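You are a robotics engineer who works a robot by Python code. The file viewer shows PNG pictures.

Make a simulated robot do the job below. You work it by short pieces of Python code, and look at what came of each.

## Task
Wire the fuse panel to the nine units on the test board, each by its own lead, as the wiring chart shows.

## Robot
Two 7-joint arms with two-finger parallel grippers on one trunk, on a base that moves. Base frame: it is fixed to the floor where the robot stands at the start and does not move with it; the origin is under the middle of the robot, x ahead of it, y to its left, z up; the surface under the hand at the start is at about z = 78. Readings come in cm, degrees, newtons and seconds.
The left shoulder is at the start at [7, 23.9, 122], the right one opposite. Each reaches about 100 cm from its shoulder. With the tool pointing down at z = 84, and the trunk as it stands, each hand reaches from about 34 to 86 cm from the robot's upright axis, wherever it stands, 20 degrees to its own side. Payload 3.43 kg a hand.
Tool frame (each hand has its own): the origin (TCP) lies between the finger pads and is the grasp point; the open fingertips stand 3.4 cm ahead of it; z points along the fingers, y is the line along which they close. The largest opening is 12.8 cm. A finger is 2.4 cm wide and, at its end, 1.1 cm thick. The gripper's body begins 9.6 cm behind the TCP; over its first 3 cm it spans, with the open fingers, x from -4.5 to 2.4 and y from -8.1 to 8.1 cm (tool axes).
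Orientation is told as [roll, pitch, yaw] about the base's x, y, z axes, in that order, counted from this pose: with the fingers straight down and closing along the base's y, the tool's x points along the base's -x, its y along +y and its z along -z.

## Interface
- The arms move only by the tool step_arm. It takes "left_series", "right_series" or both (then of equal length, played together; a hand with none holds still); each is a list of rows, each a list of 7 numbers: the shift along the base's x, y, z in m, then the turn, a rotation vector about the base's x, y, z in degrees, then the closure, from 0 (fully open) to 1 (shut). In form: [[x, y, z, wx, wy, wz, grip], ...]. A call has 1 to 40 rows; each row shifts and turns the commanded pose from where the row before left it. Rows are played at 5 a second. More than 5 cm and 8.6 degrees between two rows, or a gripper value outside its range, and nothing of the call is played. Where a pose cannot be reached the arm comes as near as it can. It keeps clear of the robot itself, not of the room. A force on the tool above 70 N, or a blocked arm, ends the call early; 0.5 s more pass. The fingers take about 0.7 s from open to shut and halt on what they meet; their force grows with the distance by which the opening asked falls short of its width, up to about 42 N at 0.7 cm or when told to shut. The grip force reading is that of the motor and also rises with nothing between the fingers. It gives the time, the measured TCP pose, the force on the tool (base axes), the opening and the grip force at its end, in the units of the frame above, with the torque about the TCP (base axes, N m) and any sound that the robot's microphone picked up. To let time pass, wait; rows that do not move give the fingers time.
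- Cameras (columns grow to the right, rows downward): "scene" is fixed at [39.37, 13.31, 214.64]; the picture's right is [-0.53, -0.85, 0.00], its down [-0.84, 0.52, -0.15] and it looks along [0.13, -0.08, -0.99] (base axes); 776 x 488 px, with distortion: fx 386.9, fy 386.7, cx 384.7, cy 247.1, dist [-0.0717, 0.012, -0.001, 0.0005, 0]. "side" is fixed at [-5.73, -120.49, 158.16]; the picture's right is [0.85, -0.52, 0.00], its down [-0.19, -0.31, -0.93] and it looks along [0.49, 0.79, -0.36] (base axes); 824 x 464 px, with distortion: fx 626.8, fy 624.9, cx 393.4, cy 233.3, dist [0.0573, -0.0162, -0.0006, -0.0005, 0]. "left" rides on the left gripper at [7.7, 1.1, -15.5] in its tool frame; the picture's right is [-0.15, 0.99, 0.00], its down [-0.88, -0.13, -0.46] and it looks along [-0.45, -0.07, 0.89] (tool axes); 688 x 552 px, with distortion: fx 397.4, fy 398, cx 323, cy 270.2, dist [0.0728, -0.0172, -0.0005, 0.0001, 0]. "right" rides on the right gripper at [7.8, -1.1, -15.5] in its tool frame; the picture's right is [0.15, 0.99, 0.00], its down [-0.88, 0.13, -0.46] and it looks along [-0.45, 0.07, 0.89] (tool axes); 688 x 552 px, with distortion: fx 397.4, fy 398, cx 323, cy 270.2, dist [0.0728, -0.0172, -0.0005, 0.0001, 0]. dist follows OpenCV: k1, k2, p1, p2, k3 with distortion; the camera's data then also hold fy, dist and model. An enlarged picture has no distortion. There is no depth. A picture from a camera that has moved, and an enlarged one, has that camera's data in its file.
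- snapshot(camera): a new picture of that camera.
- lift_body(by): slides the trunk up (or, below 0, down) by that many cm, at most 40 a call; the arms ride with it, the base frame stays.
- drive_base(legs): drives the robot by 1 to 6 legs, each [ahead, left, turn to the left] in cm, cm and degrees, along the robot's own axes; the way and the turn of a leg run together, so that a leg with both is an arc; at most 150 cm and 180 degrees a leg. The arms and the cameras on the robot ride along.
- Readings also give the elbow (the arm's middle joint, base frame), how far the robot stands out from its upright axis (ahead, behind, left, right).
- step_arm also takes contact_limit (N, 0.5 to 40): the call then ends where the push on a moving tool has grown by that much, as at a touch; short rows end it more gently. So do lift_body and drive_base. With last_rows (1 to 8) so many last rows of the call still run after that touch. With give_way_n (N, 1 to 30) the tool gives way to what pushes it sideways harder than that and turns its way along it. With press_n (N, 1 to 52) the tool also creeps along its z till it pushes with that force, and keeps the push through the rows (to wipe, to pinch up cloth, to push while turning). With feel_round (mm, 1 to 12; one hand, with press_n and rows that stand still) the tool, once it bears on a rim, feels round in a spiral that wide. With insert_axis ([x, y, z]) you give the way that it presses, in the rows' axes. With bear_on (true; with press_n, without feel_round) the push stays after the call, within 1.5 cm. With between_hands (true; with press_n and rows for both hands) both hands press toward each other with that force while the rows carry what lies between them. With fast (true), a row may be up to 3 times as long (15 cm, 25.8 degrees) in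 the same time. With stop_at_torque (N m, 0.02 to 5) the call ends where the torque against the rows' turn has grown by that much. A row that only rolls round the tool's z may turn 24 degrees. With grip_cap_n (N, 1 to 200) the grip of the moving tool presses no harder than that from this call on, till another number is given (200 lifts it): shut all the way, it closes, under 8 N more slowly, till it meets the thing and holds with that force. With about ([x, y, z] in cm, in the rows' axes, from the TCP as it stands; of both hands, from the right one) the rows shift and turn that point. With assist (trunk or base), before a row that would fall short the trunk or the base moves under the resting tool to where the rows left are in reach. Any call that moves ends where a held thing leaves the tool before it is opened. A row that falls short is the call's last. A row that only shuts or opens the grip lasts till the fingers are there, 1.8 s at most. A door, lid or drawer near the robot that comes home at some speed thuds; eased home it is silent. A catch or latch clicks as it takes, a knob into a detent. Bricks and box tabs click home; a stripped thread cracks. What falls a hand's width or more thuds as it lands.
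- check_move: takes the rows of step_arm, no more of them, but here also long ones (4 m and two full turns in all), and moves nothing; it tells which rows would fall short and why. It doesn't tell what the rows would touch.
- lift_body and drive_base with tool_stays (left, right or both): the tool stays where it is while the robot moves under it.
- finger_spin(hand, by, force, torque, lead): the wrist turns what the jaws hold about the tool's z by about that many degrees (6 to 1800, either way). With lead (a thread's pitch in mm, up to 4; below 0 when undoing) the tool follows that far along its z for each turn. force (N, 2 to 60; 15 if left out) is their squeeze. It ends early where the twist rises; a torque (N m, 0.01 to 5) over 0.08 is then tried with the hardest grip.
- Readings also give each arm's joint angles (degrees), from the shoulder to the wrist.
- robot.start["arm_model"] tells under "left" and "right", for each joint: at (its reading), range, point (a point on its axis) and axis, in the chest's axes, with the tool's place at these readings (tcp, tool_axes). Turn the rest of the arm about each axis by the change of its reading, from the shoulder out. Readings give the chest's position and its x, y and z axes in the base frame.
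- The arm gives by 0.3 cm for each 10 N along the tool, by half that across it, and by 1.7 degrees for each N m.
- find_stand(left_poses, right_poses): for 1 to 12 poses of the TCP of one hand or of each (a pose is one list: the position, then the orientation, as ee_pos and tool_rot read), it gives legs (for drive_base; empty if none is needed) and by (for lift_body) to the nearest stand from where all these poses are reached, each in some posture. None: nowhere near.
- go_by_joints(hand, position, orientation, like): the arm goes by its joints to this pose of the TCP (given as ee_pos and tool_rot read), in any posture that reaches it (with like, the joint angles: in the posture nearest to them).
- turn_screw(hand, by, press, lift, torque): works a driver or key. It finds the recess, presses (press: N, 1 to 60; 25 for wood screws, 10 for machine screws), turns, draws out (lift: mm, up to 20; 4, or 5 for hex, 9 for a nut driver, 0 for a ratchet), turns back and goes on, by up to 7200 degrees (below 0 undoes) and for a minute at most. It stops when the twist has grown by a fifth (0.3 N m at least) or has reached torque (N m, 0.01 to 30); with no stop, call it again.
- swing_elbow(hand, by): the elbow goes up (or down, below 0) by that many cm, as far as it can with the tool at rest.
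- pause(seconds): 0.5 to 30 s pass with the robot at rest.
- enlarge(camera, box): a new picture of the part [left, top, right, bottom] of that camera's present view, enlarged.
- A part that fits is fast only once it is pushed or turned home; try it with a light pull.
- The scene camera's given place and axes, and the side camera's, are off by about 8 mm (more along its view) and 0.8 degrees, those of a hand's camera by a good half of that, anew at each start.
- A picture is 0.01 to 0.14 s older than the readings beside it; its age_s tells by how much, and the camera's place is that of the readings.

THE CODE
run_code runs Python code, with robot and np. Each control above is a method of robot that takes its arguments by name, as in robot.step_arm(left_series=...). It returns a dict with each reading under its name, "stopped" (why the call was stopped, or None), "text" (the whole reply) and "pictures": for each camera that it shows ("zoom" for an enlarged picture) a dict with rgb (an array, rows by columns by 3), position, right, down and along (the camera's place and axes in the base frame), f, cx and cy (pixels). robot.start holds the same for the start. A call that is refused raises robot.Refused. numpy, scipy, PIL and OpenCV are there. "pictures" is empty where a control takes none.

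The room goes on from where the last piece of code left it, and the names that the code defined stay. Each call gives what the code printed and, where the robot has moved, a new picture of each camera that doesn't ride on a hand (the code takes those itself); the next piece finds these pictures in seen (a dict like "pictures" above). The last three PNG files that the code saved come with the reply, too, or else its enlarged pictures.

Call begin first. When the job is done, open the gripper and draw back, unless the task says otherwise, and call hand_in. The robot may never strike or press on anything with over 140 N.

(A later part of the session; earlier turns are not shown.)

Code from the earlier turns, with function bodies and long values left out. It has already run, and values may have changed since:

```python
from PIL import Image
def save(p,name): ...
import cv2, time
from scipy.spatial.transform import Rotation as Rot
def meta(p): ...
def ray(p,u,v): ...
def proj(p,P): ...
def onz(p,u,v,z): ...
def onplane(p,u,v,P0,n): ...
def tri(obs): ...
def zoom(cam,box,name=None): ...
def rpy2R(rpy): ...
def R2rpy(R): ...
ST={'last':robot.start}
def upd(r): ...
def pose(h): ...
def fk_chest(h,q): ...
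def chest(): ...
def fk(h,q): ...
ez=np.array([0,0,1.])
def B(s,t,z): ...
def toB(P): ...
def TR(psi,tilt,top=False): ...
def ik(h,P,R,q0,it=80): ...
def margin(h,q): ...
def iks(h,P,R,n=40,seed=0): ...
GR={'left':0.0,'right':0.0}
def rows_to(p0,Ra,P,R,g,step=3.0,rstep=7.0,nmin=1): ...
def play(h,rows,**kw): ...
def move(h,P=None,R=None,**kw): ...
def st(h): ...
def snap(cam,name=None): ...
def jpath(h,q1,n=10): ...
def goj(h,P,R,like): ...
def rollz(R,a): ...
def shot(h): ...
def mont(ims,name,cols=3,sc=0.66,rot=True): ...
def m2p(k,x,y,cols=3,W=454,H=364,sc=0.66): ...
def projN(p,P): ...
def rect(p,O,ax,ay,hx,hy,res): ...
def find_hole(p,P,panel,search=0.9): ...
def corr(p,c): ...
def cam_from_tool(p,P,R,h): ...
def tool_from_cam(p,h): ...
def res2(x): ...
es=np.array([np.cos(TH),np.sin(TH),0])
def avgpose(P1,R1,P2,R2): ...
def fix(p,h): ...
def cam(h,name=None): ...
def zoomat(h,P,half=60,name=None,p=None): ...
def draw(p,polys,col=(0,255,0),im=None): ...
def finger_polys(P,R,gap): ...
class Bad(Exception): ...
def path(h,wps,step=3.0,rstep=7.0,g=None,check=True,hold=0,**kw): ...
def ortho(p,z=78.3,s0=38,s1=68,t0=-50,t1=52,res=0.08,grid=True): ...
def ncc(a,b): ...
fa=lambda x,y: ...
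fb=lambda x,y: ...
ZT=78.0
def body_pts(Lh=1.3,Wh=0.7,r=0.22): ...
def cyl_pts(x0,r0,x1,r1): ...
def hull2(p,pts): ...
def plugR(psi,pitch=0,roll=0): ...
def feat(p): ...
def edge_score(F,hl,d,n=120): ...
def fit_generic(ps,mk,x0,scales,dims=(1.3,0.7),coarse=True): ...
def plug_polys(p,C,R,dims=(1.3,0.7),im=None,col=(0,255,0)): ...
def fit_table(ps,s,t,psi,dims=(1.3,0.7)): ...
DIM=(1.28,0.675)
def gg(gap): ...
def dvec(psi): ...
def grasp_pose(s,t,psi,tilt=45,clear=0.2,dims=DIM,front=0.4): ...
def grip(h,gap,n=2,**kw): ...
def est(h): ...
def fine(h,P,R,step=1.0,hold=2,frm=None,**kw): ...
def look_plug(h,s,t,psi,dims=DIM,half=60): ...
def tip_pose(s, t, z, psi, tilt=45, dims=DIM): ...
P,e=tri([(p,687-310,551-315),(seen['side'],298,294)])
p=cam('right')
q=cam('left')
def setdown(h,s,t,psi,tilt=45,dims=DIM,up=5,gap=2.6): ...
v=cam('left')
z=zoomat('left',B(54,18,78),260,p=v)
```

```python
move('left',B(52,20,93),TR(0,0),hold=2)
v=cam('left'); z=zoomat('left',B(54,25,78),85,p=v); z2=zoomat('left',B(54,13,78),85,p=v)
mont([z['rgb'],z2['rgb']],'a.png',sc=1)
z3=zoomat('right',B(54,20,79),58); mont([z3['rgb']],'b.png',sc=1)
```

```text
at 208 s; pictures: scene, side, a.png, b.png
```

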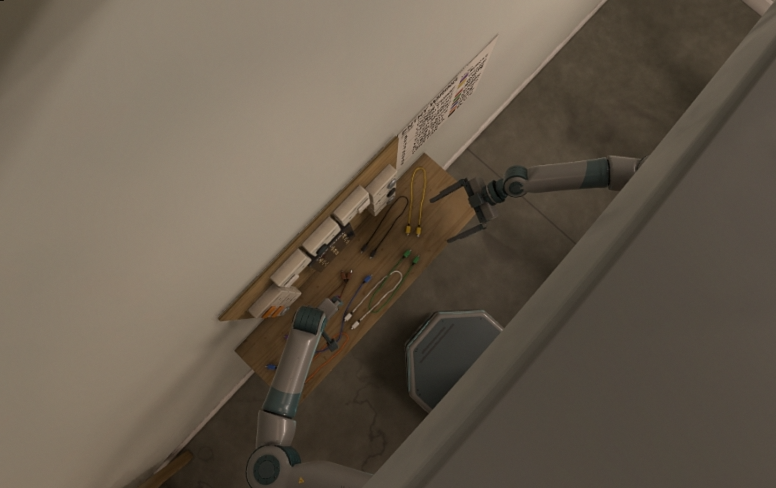

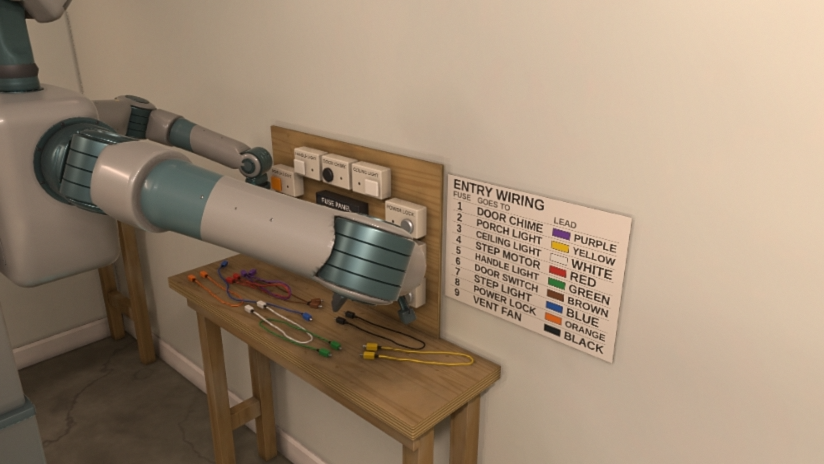

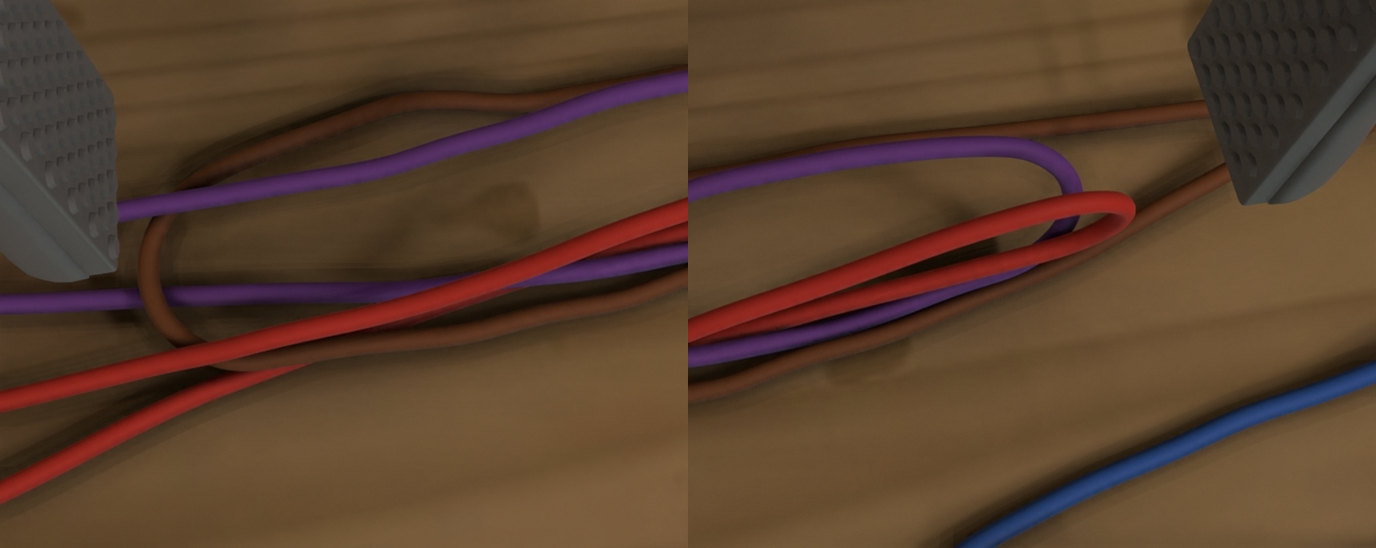

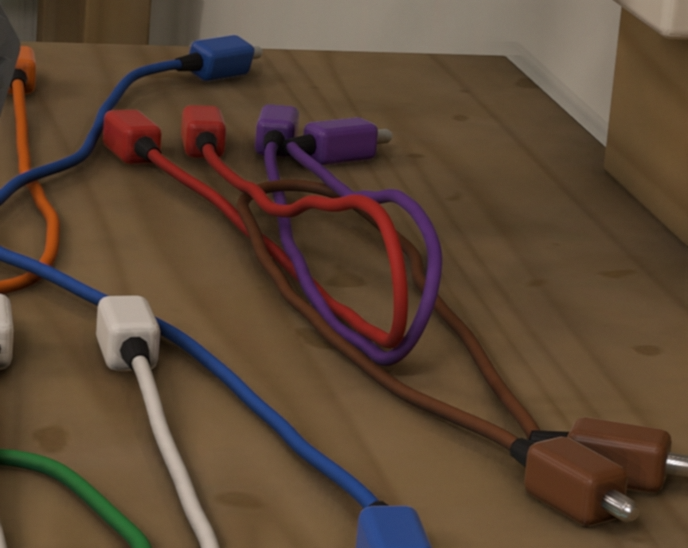

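```python
def corner_pose(s,t,z,psi,tilt):
    R=TR(psi,tilt); return B(s,t,z)-3.4*R[:,2]-1.2*R[:,0],R
P,R=corner_pose(59.4,2.9,83,0,20)
move('left',P,R,g=1.0,hold=2)
z=zoomat('left',B(57.5,4.5,78.6),70)
DS_=(1.28,0.62)
for d_ in [(1.28,.675),(1.28,.62),(1.2,.62),(1.28,.58)]:
    x,sc_,ims=fit_table([z],58.8,5.9,-28,d_); x2,sc2,ims2=fit_table([z],57,4.3,-65,d_); print(d_,x,sc_,x2,sc2)
mont([ims[0],ims2[0]],'a.png',sc=0.8)
```

```text
(1.28, 0.675) [ 58.74   6.15 -28.32] 0.40763917565345764 [ 56.87   4.78 -68.04] 0.5615947842597961
(1.28, 0.62) [ 58.79   6.24 -28.35] 0.3229025602340698 [ 56.83   4.75 -67.86] 0.41632187366485596
(1.2, 0.62) [ 58.65   6.25 -33.88] 0.37866631150245667 [ 56.86   4.67 -67.38] 0.34564051032066345
(1.28, 0.58) [ 58.62   6.3  -36.24] 0.2870170772075653 [ 57.08   4.82 -68.33] 0.41536712646484375
at 210 s; pictures: scene, side, a.png
```

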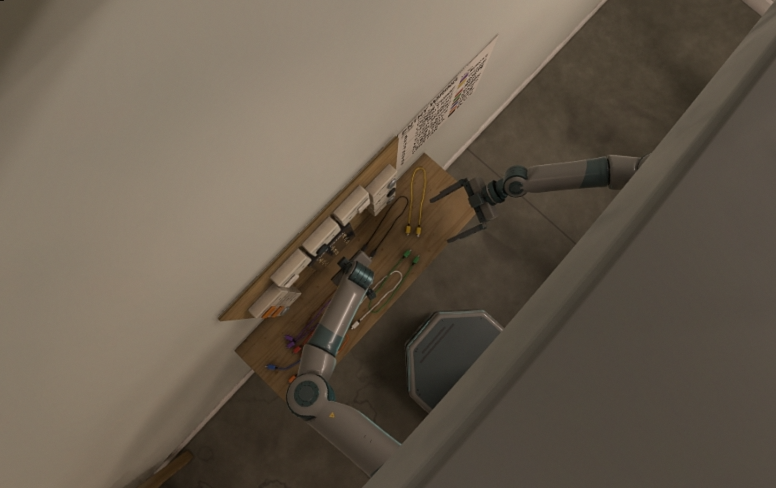

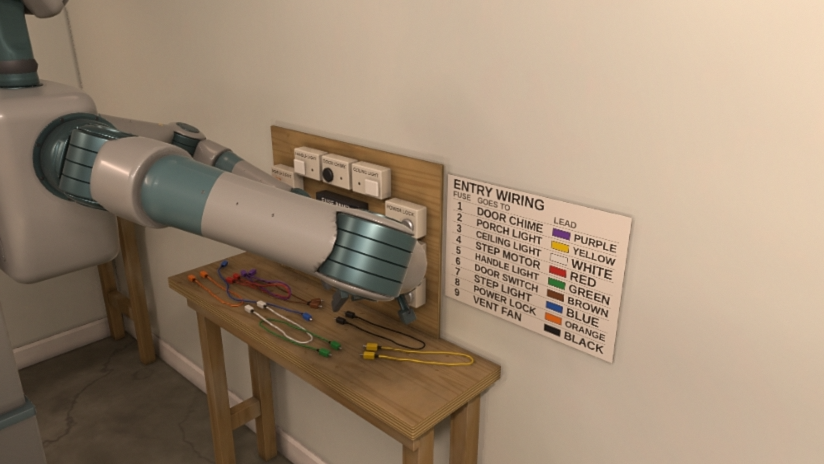

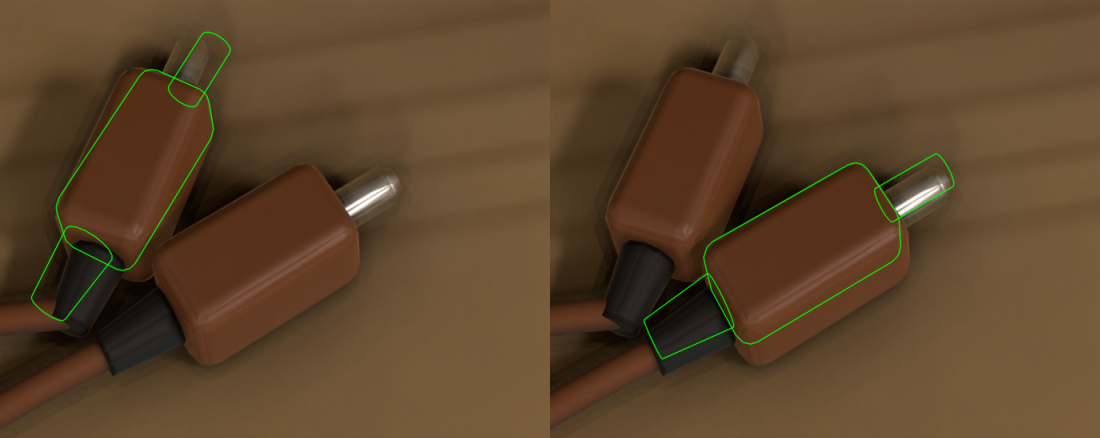

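```python
P,R=corner_pose(59.1,3.3,78.3,0,20)
fine('left',P,R,step=0.8,hold=1,contact_limit=5)
P,R=corner_pose(55.0,4.0,78.3,0,20)
fine('left',P,R,step=0.5,hold=1,contact_limit=6); st('left')
move('left',pose('left')[0]+0.5*es+5*ez,None,step=1.5)
P,R=grasp_pose(58.74,6.15,-28); move('left',P+4*ez,R,g=gg(2.4),hold=2)
x,im,z=look_plug('left',58.74,6.15,-28,half=75); mont([im],'a.png',sc=1)
```

```text
left B [55.06  4.06 81.81] rpy [-0.2, -20.3, 14.9] F [ 0.92 -0.44  0.6 ] gap 0.0 33.0 q [69.8, 16.0, -107.7, 86.9, 47.9, -63.8, 87.2] elb [ 36.78  33.31 118.55]
plug [ 58.54   6.28 -35.5 ] 0.4
at 218 s; pictures: scene, side, a.png
```

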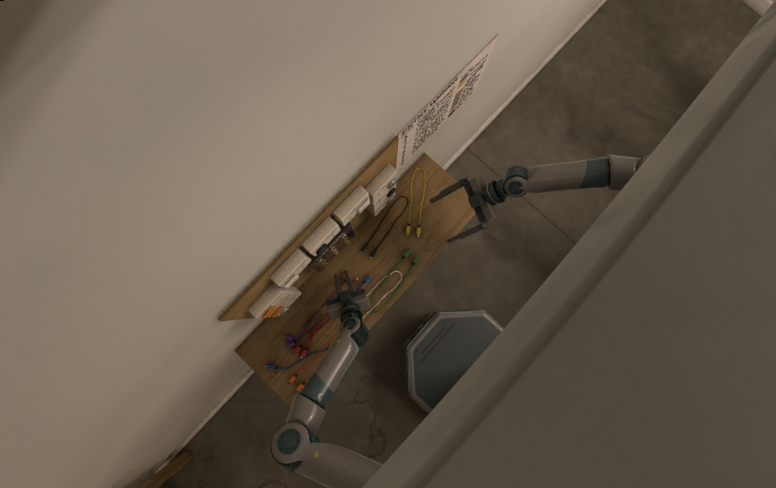

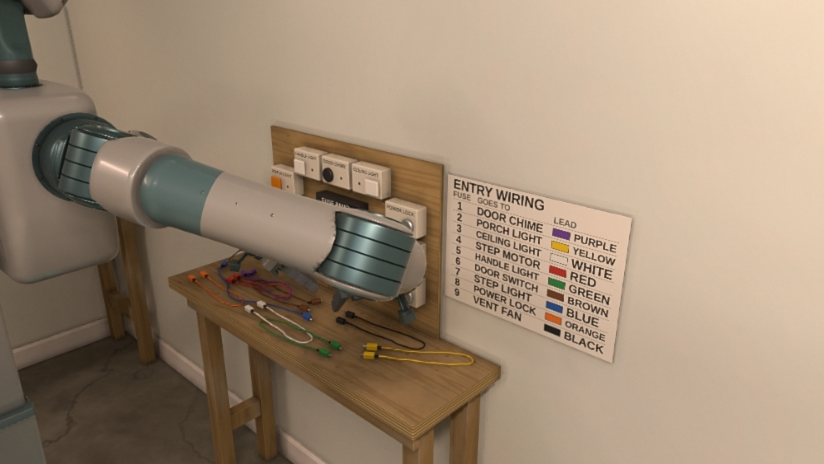

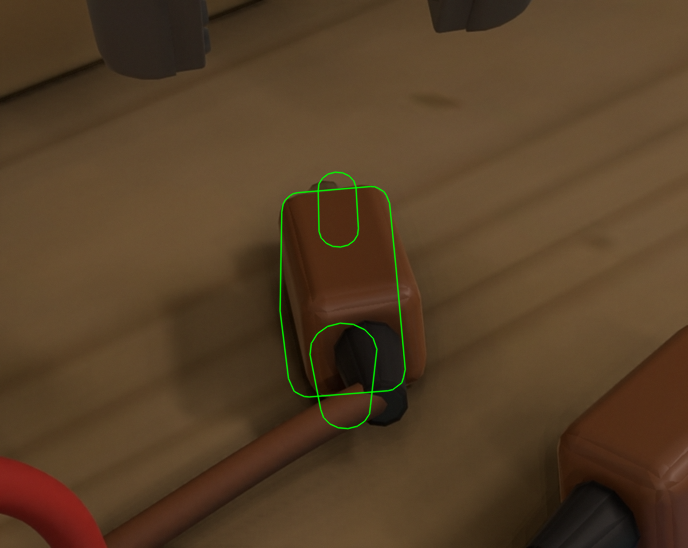

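```python
def feat(p,wl=0.3):
    a=cv2.GaussianBlur(np.asarray(p['rgb']).astype(np.float32),(0,0),1.2)+6; s=a.sum(2,keepdims=True)
    return np.concatenate([a/s*10,np.log(s)*FW[0]],2).astype(np.float32)
FW=[0.25]
def fit_table(ps,s,t,psi,dims=DIM,multi=True):
    mk=lambda x:(B(x[0],x[1],ZT+dims[1]),plugR(x[2]))
    best=None
    for dp in ((0,-12,12) if multi else (0,)):
        x,sc=fit_generic(ps,mk,[s,t,psi+dp],[1,1,40],dims)
        if best is None or sc>best[1]: best=(x,sc)
    x,sc=best
    return x,sc,[plug_polys(p,*mk(x),dims) for p in ps]
x,im,z=look_plug('left',58.6,6.2,-25,half=75); mont([im],'a.png',sc=0.7)
```

```text
plug [ 58.48   6.17 -28.75] 0.61
at 218 s; pictures: a.png
```

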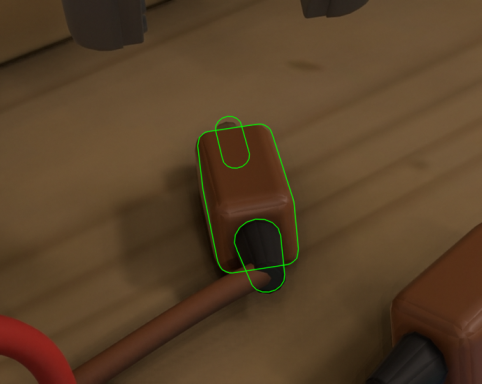

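```python
HOLD={}
def do_grasp(h,s,t,psi,tilt=45,gap=2.4,ppsi=None):
    P,R=grasp_pose(s,t,psi,tilt)
    if abs(GR[h]-gg(gap))>0.01: grip(h,gap)
    fine(h,P+1.8*ez,R)
    r=fine(h,P,R,step=0.6,contact_limit=5)
    if r['stopped']: raise Bad('touch on the way down')
    Pe,Re=est(h); err=toB(Pe-P)
    grip(h,0,4); g=ST['last'][h+'_finger_gap']
    HOLD[h]=(Re.T@(B(s,t,ZT+DIM[1])-Pe)*np.array([1,0,1]),tilt)
    print('grasp err',err,'gap',g,'C in tool',HOLD[h][0])
    if not 1.15<g<1.42: raise Bad('gap %s'%g)
do_grasp('left',*x)
z0=zoomat('left',B(x[0],x[1],78.9),60)
path('left',[tip_pose(58,7,83,-25),tip_pose(58,16,95,-10),tip_pose(58,24,106,0),tip_pose(59,26,114,0)],step=1.2,rstep=5,hold=2)
move('right',B(47,-6,96),TR(70,40),hold=2)
p=cam('right'); z=zoomat('right',B(55,20,83),130,p=p); mont([z0['rgb'],z['rgb']],'a.png',sc=1)
```

```text
grasp err [-0.15  0.03  0.14] gap 1.28 C in tool [0.27 0.   3.84]
at 232 s; pictures: scene, side, a.png
```

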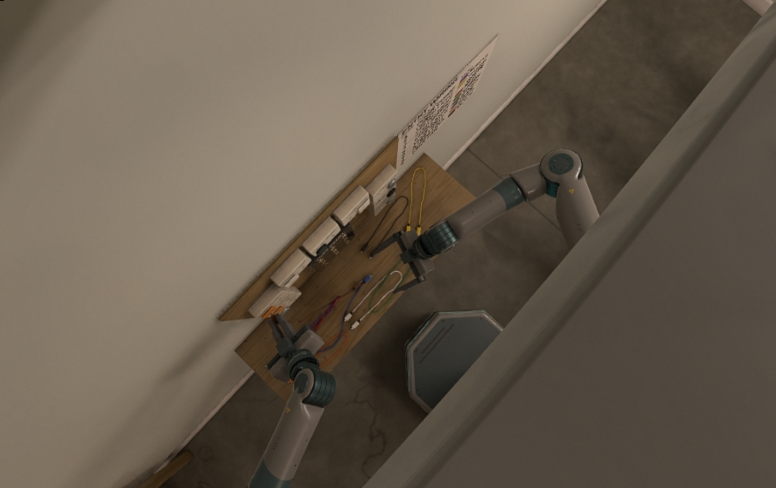

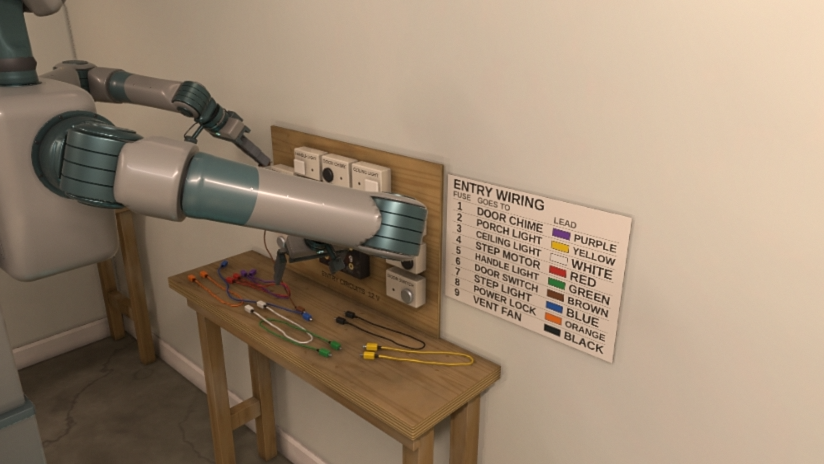

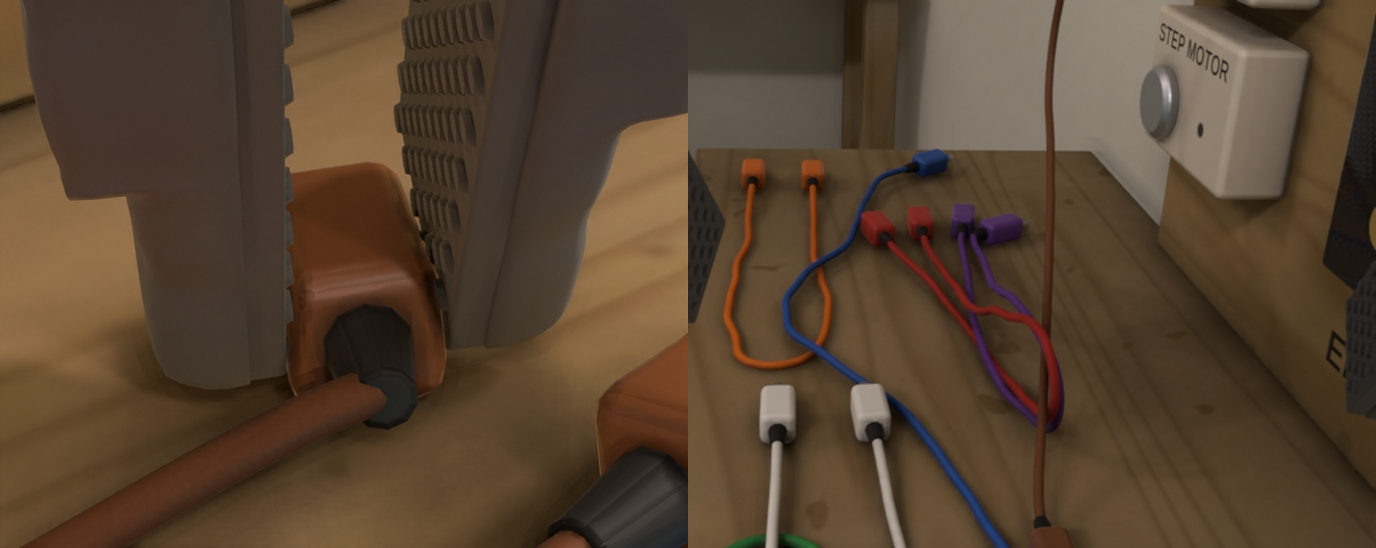

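```python
path('left',[tip_pose(59,30,119,0)],step=0.8,rstep=5,hold=4)
z=zoomat('right',B(55,20,83),130)
path('left',[tip_pose(61,32,125,0)],step=0.8,rstep=5,hold=6)
z2=zoomat('right',B(55,20,83),130); mont([z['rgb'],z2['rgb']],'a.png',sc=1)
```

```text
at 239 s; pictures: scene, side, a.png
```

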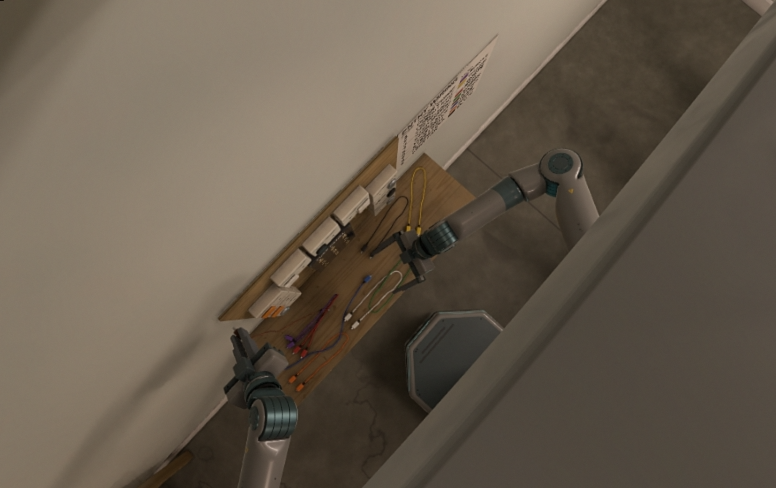

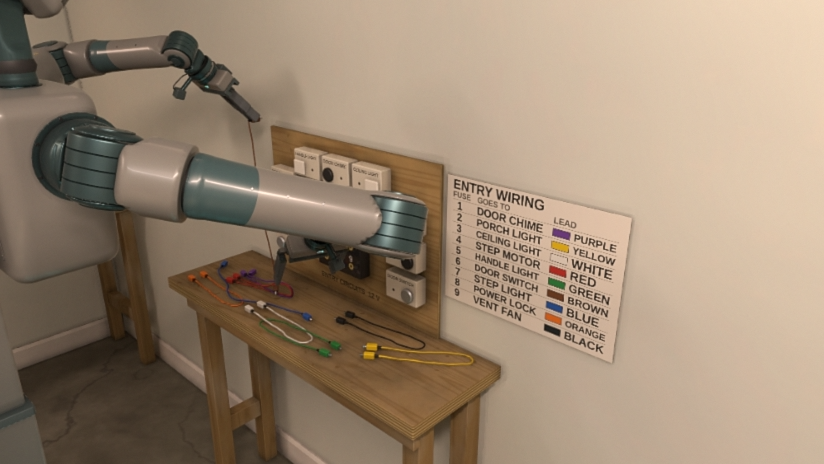

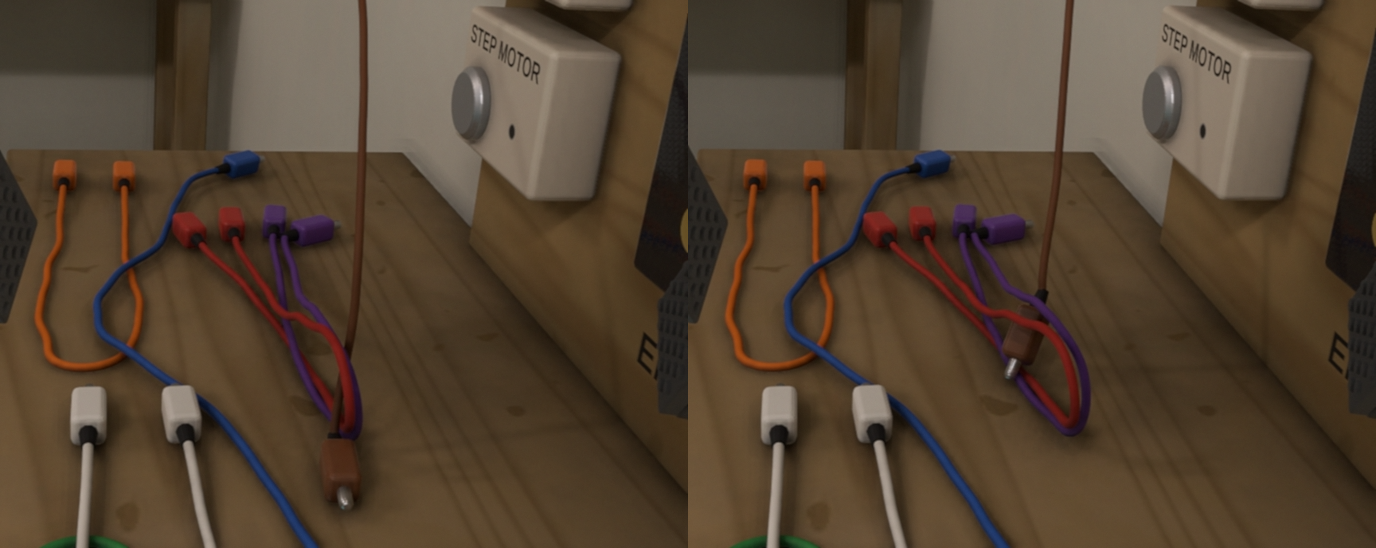

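```python
path('left',[tip_pose(63,32,131,0)],step=0.8,rstep=5,hold=8)
p=cam('right'); z2=zoomat('right',B(55,20,85),130); mont([z2['rgb']],'a.png',sc=1)
```

```text
at 242 s; pictures: scene, side, a.png
```

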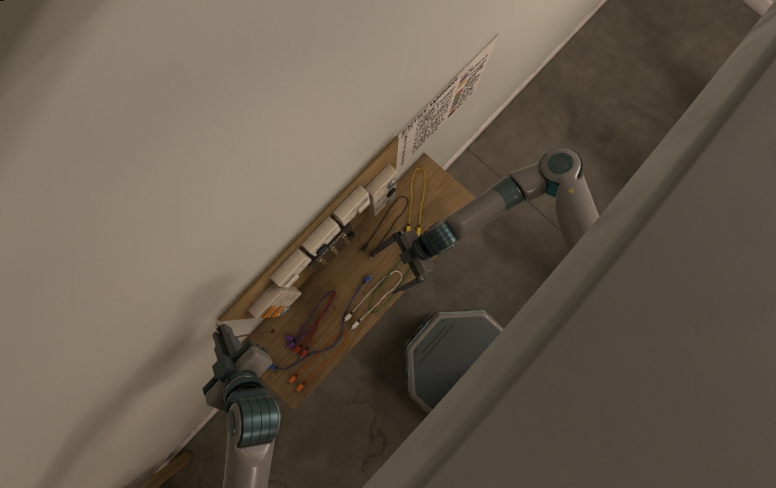

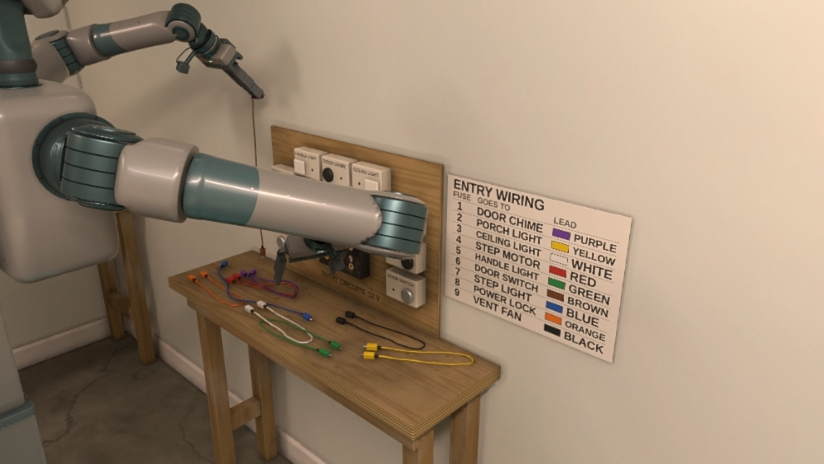

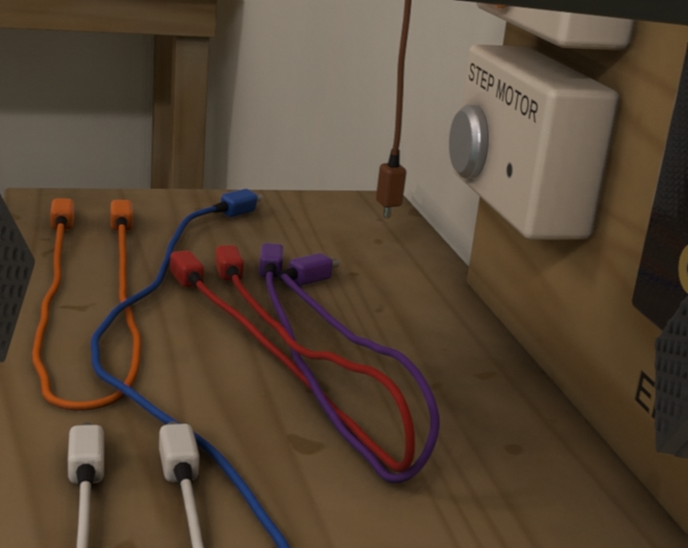

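```python
def vgrasp_pose(s,t,psi,lean=0,clear=0.2,gap=2.4,off=0.0):
    R=TR(psi,0); d=dvec(psi)
    if lean:
        sg=np.sign(np.cross(d,-ez)@es); R=Rot.from_rotvec(d*np.radians(lean)*sg).as_matrix()@R
    zt=ZT+clear+(gap/2+0.8)*np.sin(np.radians(abs(lean)))
    return B(s,t,zt)+off*d-3.4*R[:,2],R
# body clearance to the board
def body_s(P,R):
    pts=np.array([[x,y,z] for x in(-4.5,2.4) for y in(-8.1,8.1) for z in(-9.6,-12.6)]+[[x,y,z] for x in(-4.5,4.5) for y in(-6,6) for z in(-16,-28)]+[[10.5,y,z] for y in(-3.5,3.5) for z in (-13,-19)])
    Q=toB(P+pts@R.T); return Q[Q[:,0].argmax()],Q[:,2].min()
P,R=vgrasp_pose(56.4,-7.4,100,13); print(body_s(P,R),toB(R[:,2]))
path('right',[(B(50,-8,92),TR(90,15)),(P+4*ez,R)],g=gg(2.4),hold=2); st('right')
FW[0]=0.9
x,im,z=look_plug('right',56.4,-7.4,100,half=80); mont([im],'a.png',sc=0.8)
```

```text
(array([61.71, -8.9 , 93.14]), np.float64(89.49460941071048)) [ 0.22  0.04 -0.97]
right B [55.63 -7.68 85.93] rpy [-12.9, 0.4, 114.3] F [-0.42 -0.82  0.  ] gap 2.38 0.0 q [80.5, 20.9, -115.4, 89.8, 65.7, -56.8, -18.6] elb [ 39.11 -35.83 125.92]
plug [ 56.14  -6.74 102.87] 0.5
at 248 s; pictures: scene, side, a.png
```

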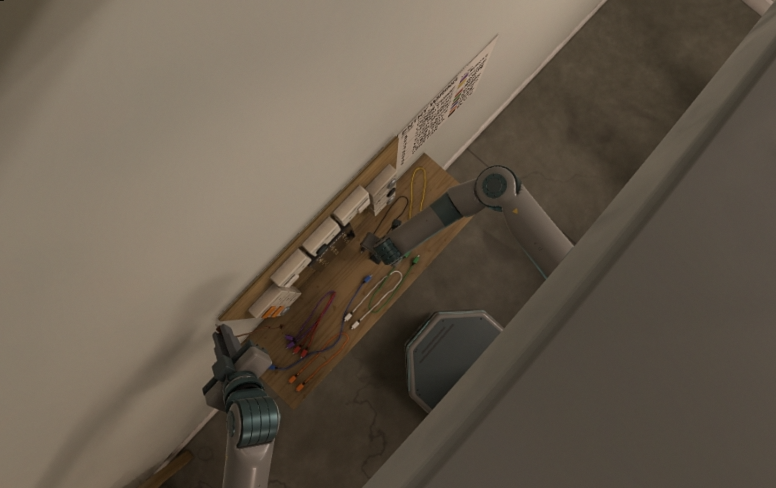

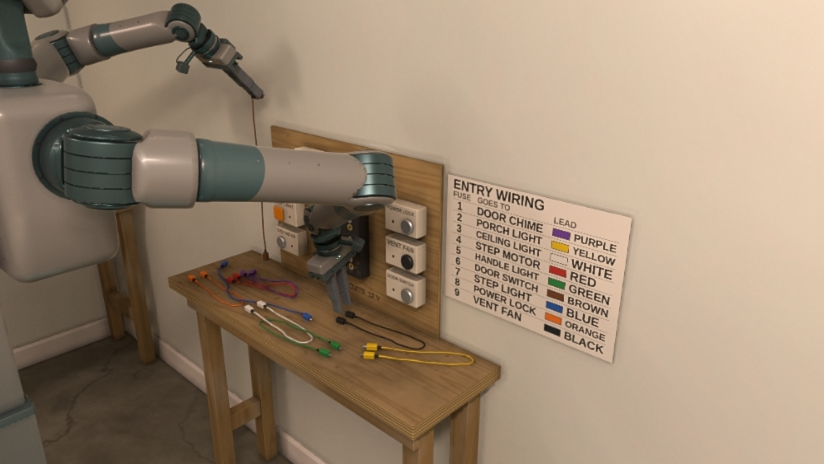

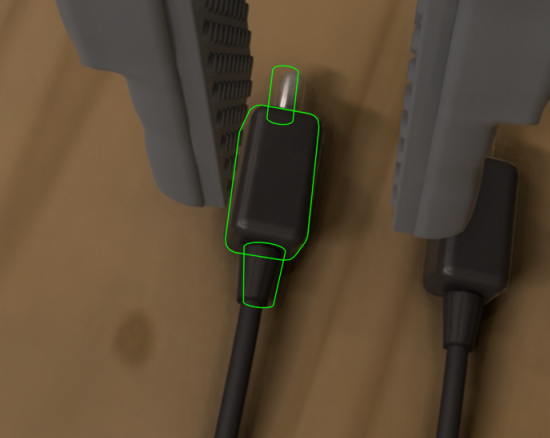

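```python
def regrip_turn(h,s,t,psi,s2,t2,psi2,lean=0,gap=2.3,lift=3.0):
    P,R=vgrasp_pose(s,t,psi,lean,gap=gap)
    if abs(GR[h]-gg(gap))>0.01: grip(h,gap)
    fine(h,P+1.8*ez,R)
    r=fine(h,P,R,step=0.6,contact_limit=5)
    if r['stopped']: raise Bad('touch on the way down')
    grip(h,0,4); g=ST['last'][h+'_finger_gap']; print('gap',g)
    if not 1.1<g<1.75: raise Bad('gap')
    C=B(s,t,0); wps=[(P+lift*ez,R)]
    n=max(1,int(abs(psi2-psi)/25))
    for k in range(1,n+1):
        a=k/n; Rz=Rot.from_euler('z',(psi2-psi)*a,degrees=True).as_matrix(); Ck=C+(B(s2,t2,0)-C)*min(1,a*1.5)
        wps.append((Ck+Rz@(P-C)+lift*ez,Rz@R))
    print('max s',max(body_s(*w)[0][0] for w in wps))
    path(h,wps,step=1.5,rstep=6,hold=1)
    fine(h,wps[-1][0]-(lift-0.08)*ez,wps[-1][1],step=0.7,hold=1,contact_limit=5)
    grip(h,2.6,3)
    move(h,pose(h)[0]+4*ez,None,step=1.5)
P,R=vgrasp_pose(56.14,-6.74,104,13)
# dry run of the body clearance for the turn
for a in np.linspace(0,1,7):
    Rz=Rot.from_euler('z',-84*a,degrees=True).as_matrix(); C=B(56.14,-6.74,0); Ck=C+(B(52.5,-10,0)-C)*min(1,a*1.5)
    print(body_s(Ck+Rz@(P-C),Rz@R)[0],end=' ')
regrip_turn('right',56.14,-6.74,104,52.5,-10,20,lean=13)
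P,R=grasp_pose(52.5,-10,20); move('right',P+4*ez,R,g=gg(2.4),hold=2); st('right')
x,im,z=look_plug('right',52.5,-10,20,half=80); mont([im],'a.png',sc=0.8)
```

```text
[61.54 -7.87 93.14] [60.2  -3.06 93.14] [60.23 -5.21 93.14] [59.91 -7.54 93.14] [59.2  -9.98 93.14] [ 59.01 -11.6   93.14] [ 58.43 -13.13  93.14] gap 1.28
max s 61.541074531320774
right B [ 50.45 -10.67  85.53] rpy [-0.1, -45.0, 34.7] F [ 0.53 -0.34 -0.8 ] gap 2.36 0.0 q [58.4, 38.0, -103.3, 112.2, 4.5, -58.7, 85.3] elb [ 28.7  -47.47 115.03]
plug [  53.69   -9.59 -106.13] 0.55
at 262 s; pictures: scene, side, a.png
```

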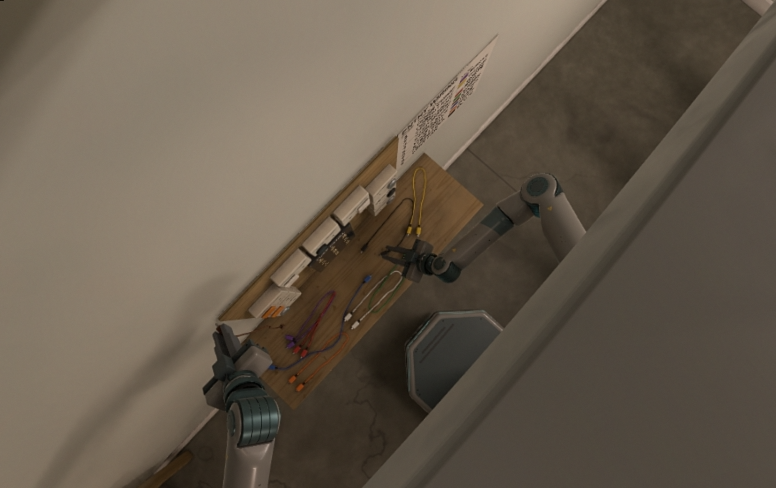

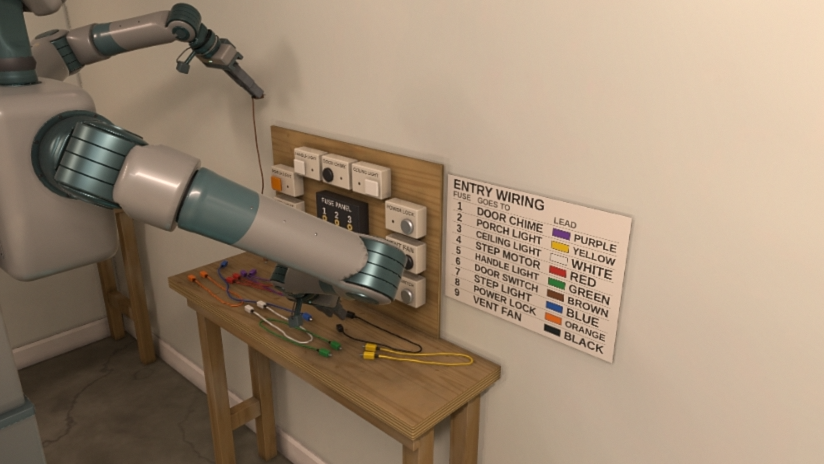

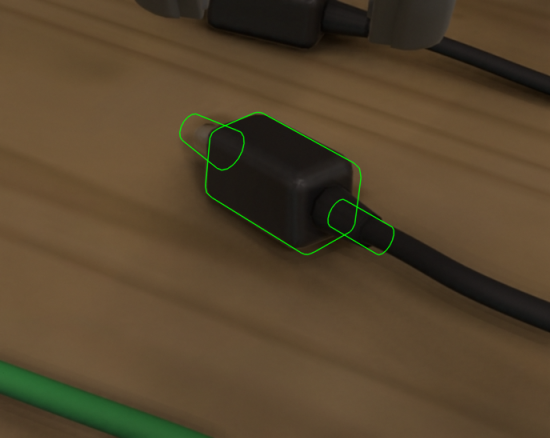

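```python
def fit_table(ps,s,t,psi,dims=DIM,multi=True):
    mk=lambda x:(B(x[0],x[1],ZT+dims[1]),plugR(x[2]))
    best=None
    for dp in ((0,-12,12) if multi else (0,)):
        x,sc=fit_generic(ps,mk,[s,t,psi+dp],[1,1,40],dims)
        x[2]=psi+(x[2]-psi+90)%180-90
        if best is None or sc>best[1]: best=(x,sc)
    x,sc=best
    return x,sc,[plug_polys(p,*mk(x),dims) for p in ps]
zprev=z
P,R=grasp_pose(53.6,-9.6,65); print(body_s(P,R)); move('right',P+4*ez,R,hold=2)
z=zoomat('right',B(53.6,-9.6,78.7),70)
x,sc_,ims=fit_table([z,zprev],53.5,-9.6,65); print(x,sc_); mont(ims,'a.png',sc=0.7)
```

```text
(array([ 58.41, -18.44,  91.42]), np.float64(83.22045814642449))
[53.46 -9.31 65.56] 0.38649633526802063
at 265 s; pictures: scene, side, a.png
```

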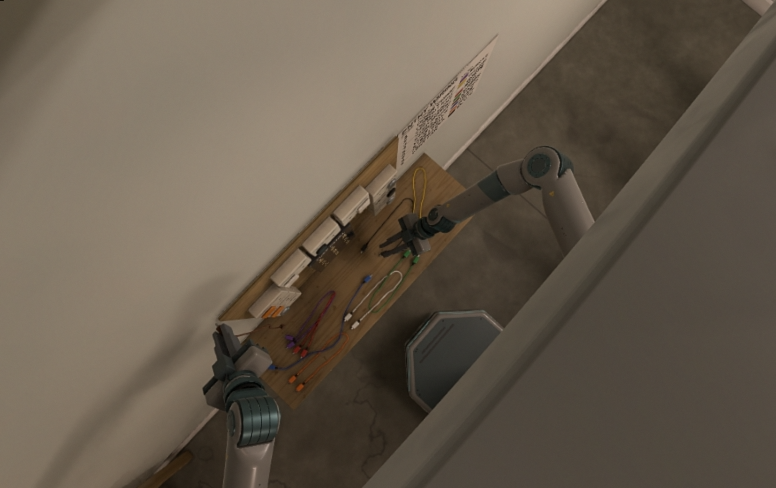

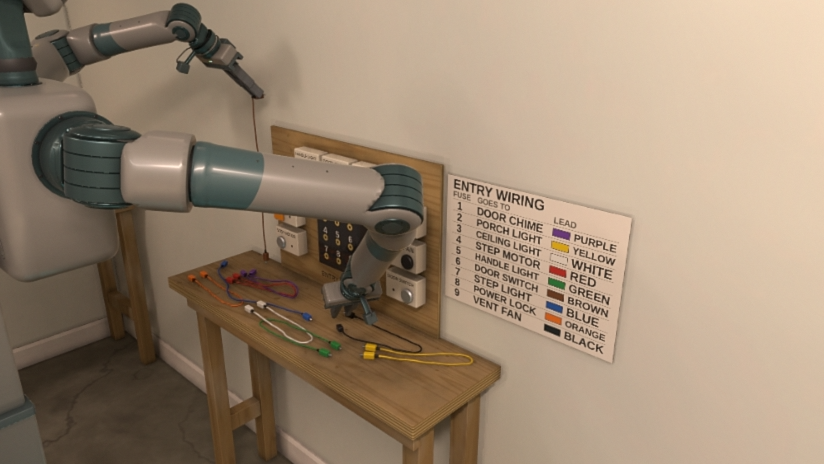

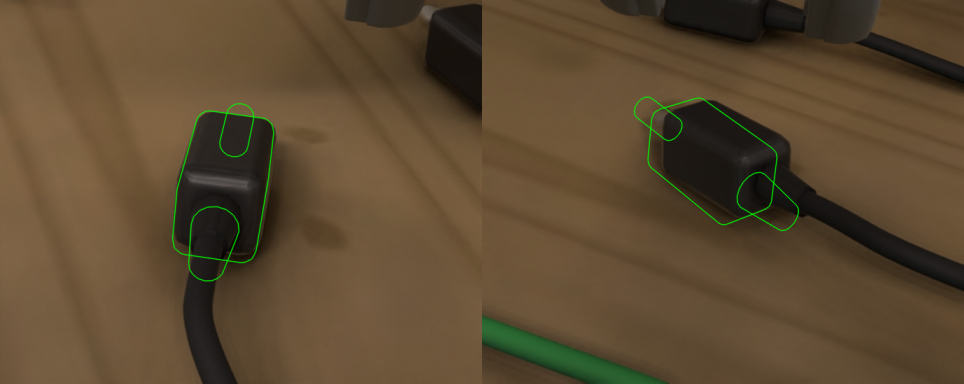

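```python
move('right',P+5*ez+B(-1,-1,0),TR(35,35),hold=3)
z2=zoomat('right',B(53.6,-9.6,78.7),60)
move('right',P+4*ez,R,hold=3)
z=zoomat('right',B(53.6,-9.6,78.7),60)
FW[0]=0.6
mk=lambda x:(B(*x[:3]),plugR(x[3],x[4],x[5]))
x,sc_=fit_generic([z,z2],mk,[53.6,-9.3,78.7,65,0,0],[1,1,1,40,40,40],DIM); print(x,sc_)
x,sc_=fit_generic([z,z2],mk,x,[1,1,1,40,40,40],DIM,False); print(x,sc_)
mont([plug_polys(p,*mk(x),DIM) for p in (z,z2)],'a.png',sc=0.8)
```

```text
[53.24 -9.66 78.98 65.24 -8.84 -1.25] 0.5778284072875977
[53.24 -9.67 78.97 65.24 -8.76 -1.2 ] 0.5830891132354736
at 269 s; pictures: scene, side, a.png
```

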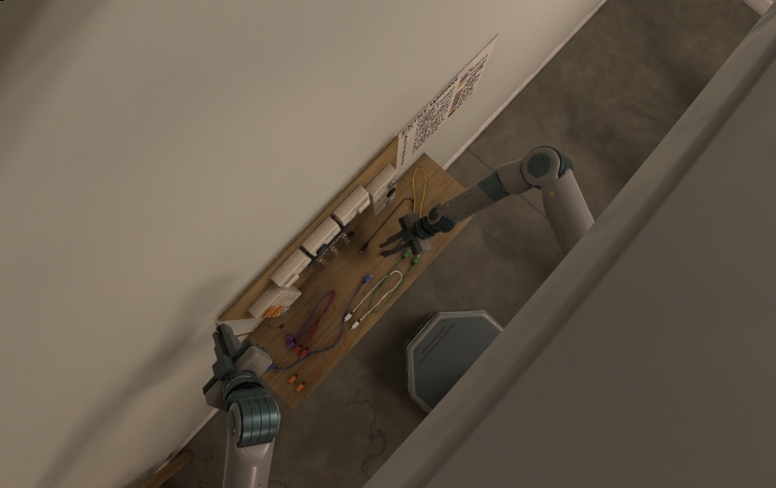

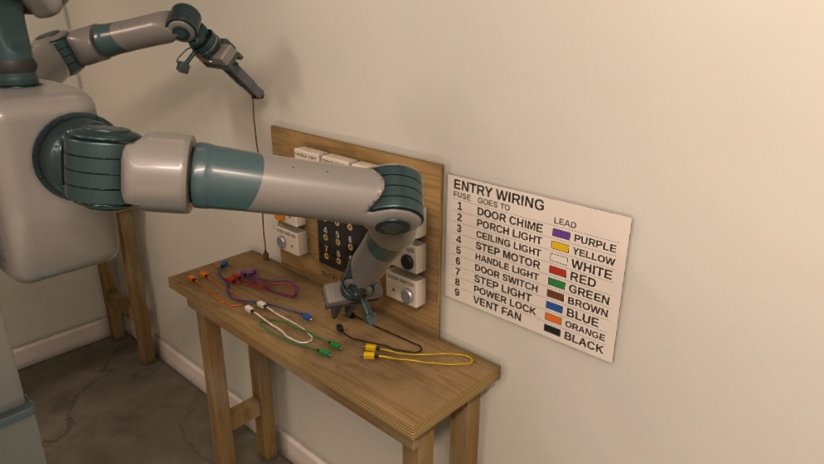

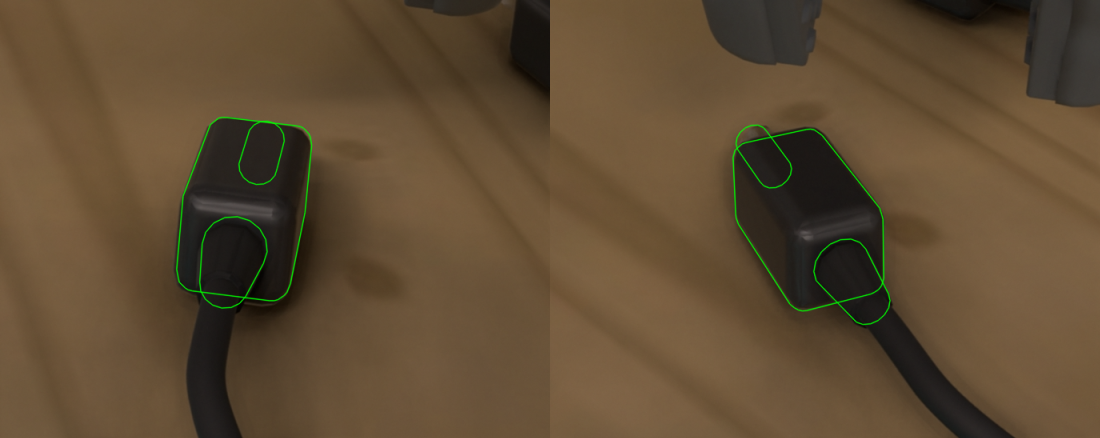

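```python
def grasp_for(C,psi,pitch,rel=45,front=0.4):
    tilt=rel+pitch; R=TR(psi,tilt); Rp=plugR(psi,pitch)
    Cl=C+Rp@np.array([DIM[0]-front-2.4*np.cos(np.radians(rel)),0,-0.48])
    if Cl[2]<ZT+0.2: Cl=Cl+ez*(ZT+0.2-Cl[2])
    return Cl-3.4*R[:,2]-1.2*R[:,0],R
def inhand(x):
    # x = (Cx, Cz, rel angle) in the tool frame
    th=np.radians(x[2]); a=np.array([-np.cos(th),0,np.sin(th)]); u=np.array([-np.sin(th),0,-np.cos(th)])
    return np.array([x[0],0,x[1]]),np.stack([a,np.cross(u,a),u],1)
def plug_world(h,P=None,R=None,x=None):
    if P is None: P,R=est(h)
    Ct,Rt=inhand(HOLD[h] if x is None else x); return P+R@Ct,R@Rt
def own_zoom(h,half=58):
    p=cam(h); return zoomat(h,p['tcp']+p['R']@np.array([0.3,0,3.5]),half,p=p)
def do_grasp(h,C,psi,pitch=0,rel=45,gap=2.4):
    P,R=grasp_for(C,psi,pitch,rel)
    if abs(GR[h]-gg(gap))>0.01: grip(h,gap)
    fine(h,P+1.8*ez,R)
    r=fine(h,P,R,step=0.6,contact_limit=5)
    if r['stopped']: raise Bad('touch on the way down')
    Pe,Re=est(h)
    if np.linalg.norm(Pe-P)>0.18: fine(h,P,R,frm=(Pe,Re),contact_limit=5); Pe,Re=est(h)
    err=toB(Pe-P)
    grip(h,0,4); g=ST['last'][h+'_finger_gap']
    Ct=Re.T@(C-Pe); a=Re.T@plugR(psi,pitch)[:,0]
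    HOLD[h]=np.array([Ct[0],Ct[2],np.degrees(np.arctan2(a[2],-a[0]))])
    print('grasp err',err,'gap',g,'hold',HOLD[h])
    if not 1.15<g<1.42: raise Bad('gap %s'%g)
HOLD['left']=np.array([0.27,3.84,45.])
do_grasp('right',B(*x[:3]),x[3],x[4],rel=48)
move('right',pose('right')[0]+5*ez,None,step=1.5,hold=2)
ims=[]
for h in ('right','left'):
    z=own_zoom(h); ims.append(plug_polys(z,*plug_world(h,z['tcp'],z['R']),DIM))
mont(ims,'a.png',sc=0.9)
```

```text
grasp err [-0.06 -0.08  0.01] gap 1.26 hold [ 0.27  3.69 47.78]
at 273 s; pictures: scene, side, a.png
```

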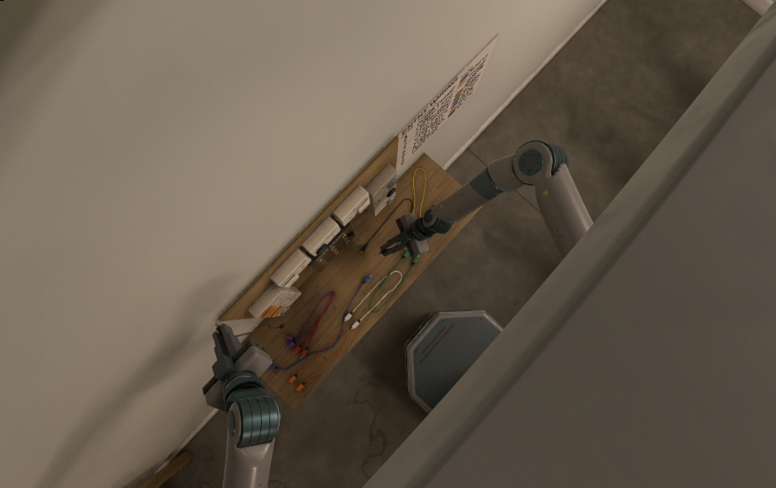

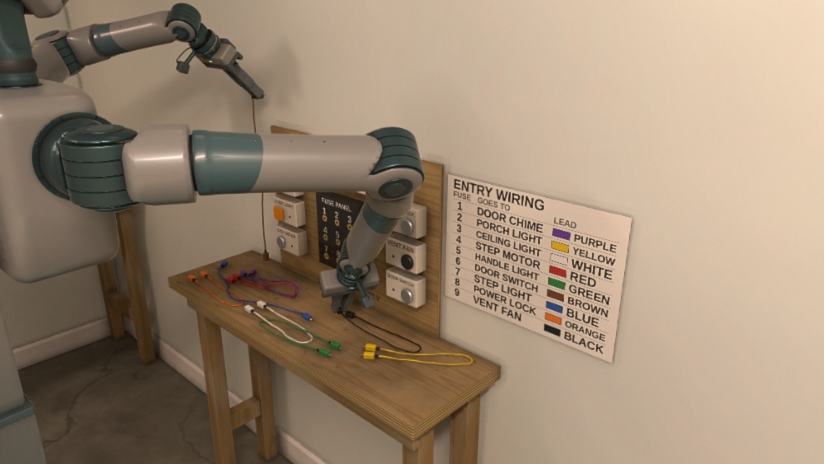

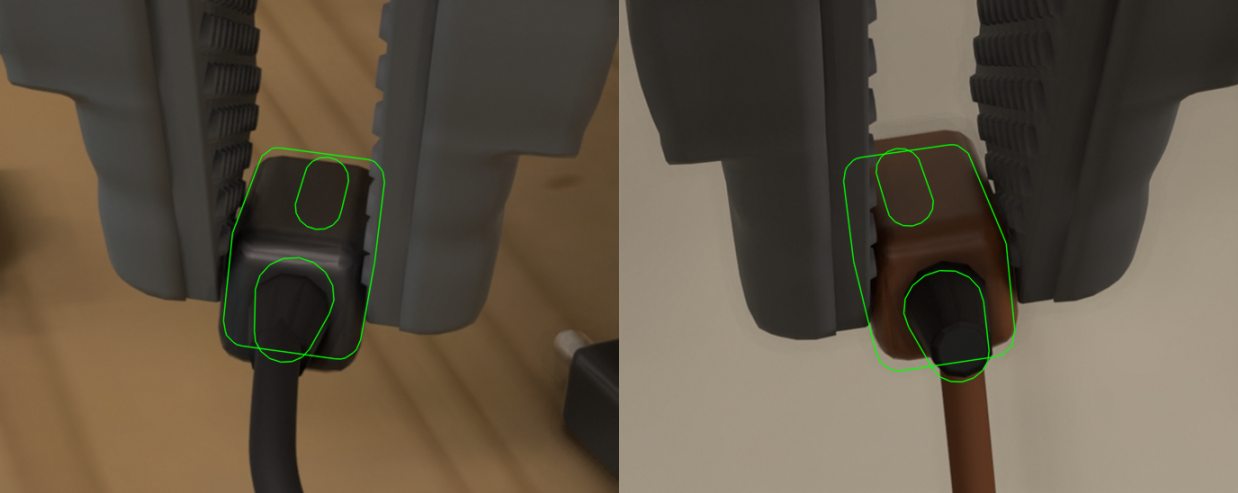

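```python
def held_pose(h,s,t,z,psi=0,pitch=0):
    Ct,Rt=inhand(HOLD[h]); R=plugR(psi,pitch)@Rt.T; return B(s,t,z)-R@Ct,R
def carry(h,pts,step=1.3,hold=2,**kw):
    return path(h,[held_pose(h,*p) for p in pts],step=step,rstep=5,hold=hold,**kw)
carry('right',[(54,-14,92,40),(56,-20,105,10),(57.5,-18,120,0)])
carry('right',[(58,-12,126,0),(58,-4,130,0)],step=0.8,hold=8); st('right')
sv=snap('side'); z=zoomat('side',B(53,-4,84),75,'a.png')
```

```text
right B [ 55.44  -4.1  132.6 ] rpy [0.3, -48.2, 14.2] F [-1.41  0.15 -0.1 ] gap 1.26 42.0 q [113.4, 24.0, -93.5, 117.4, 63.6, -89.0, 95.0] elb [ 35.56 -37.82 150.  ]
at 287 s; pictures: scene, side, a.png
```

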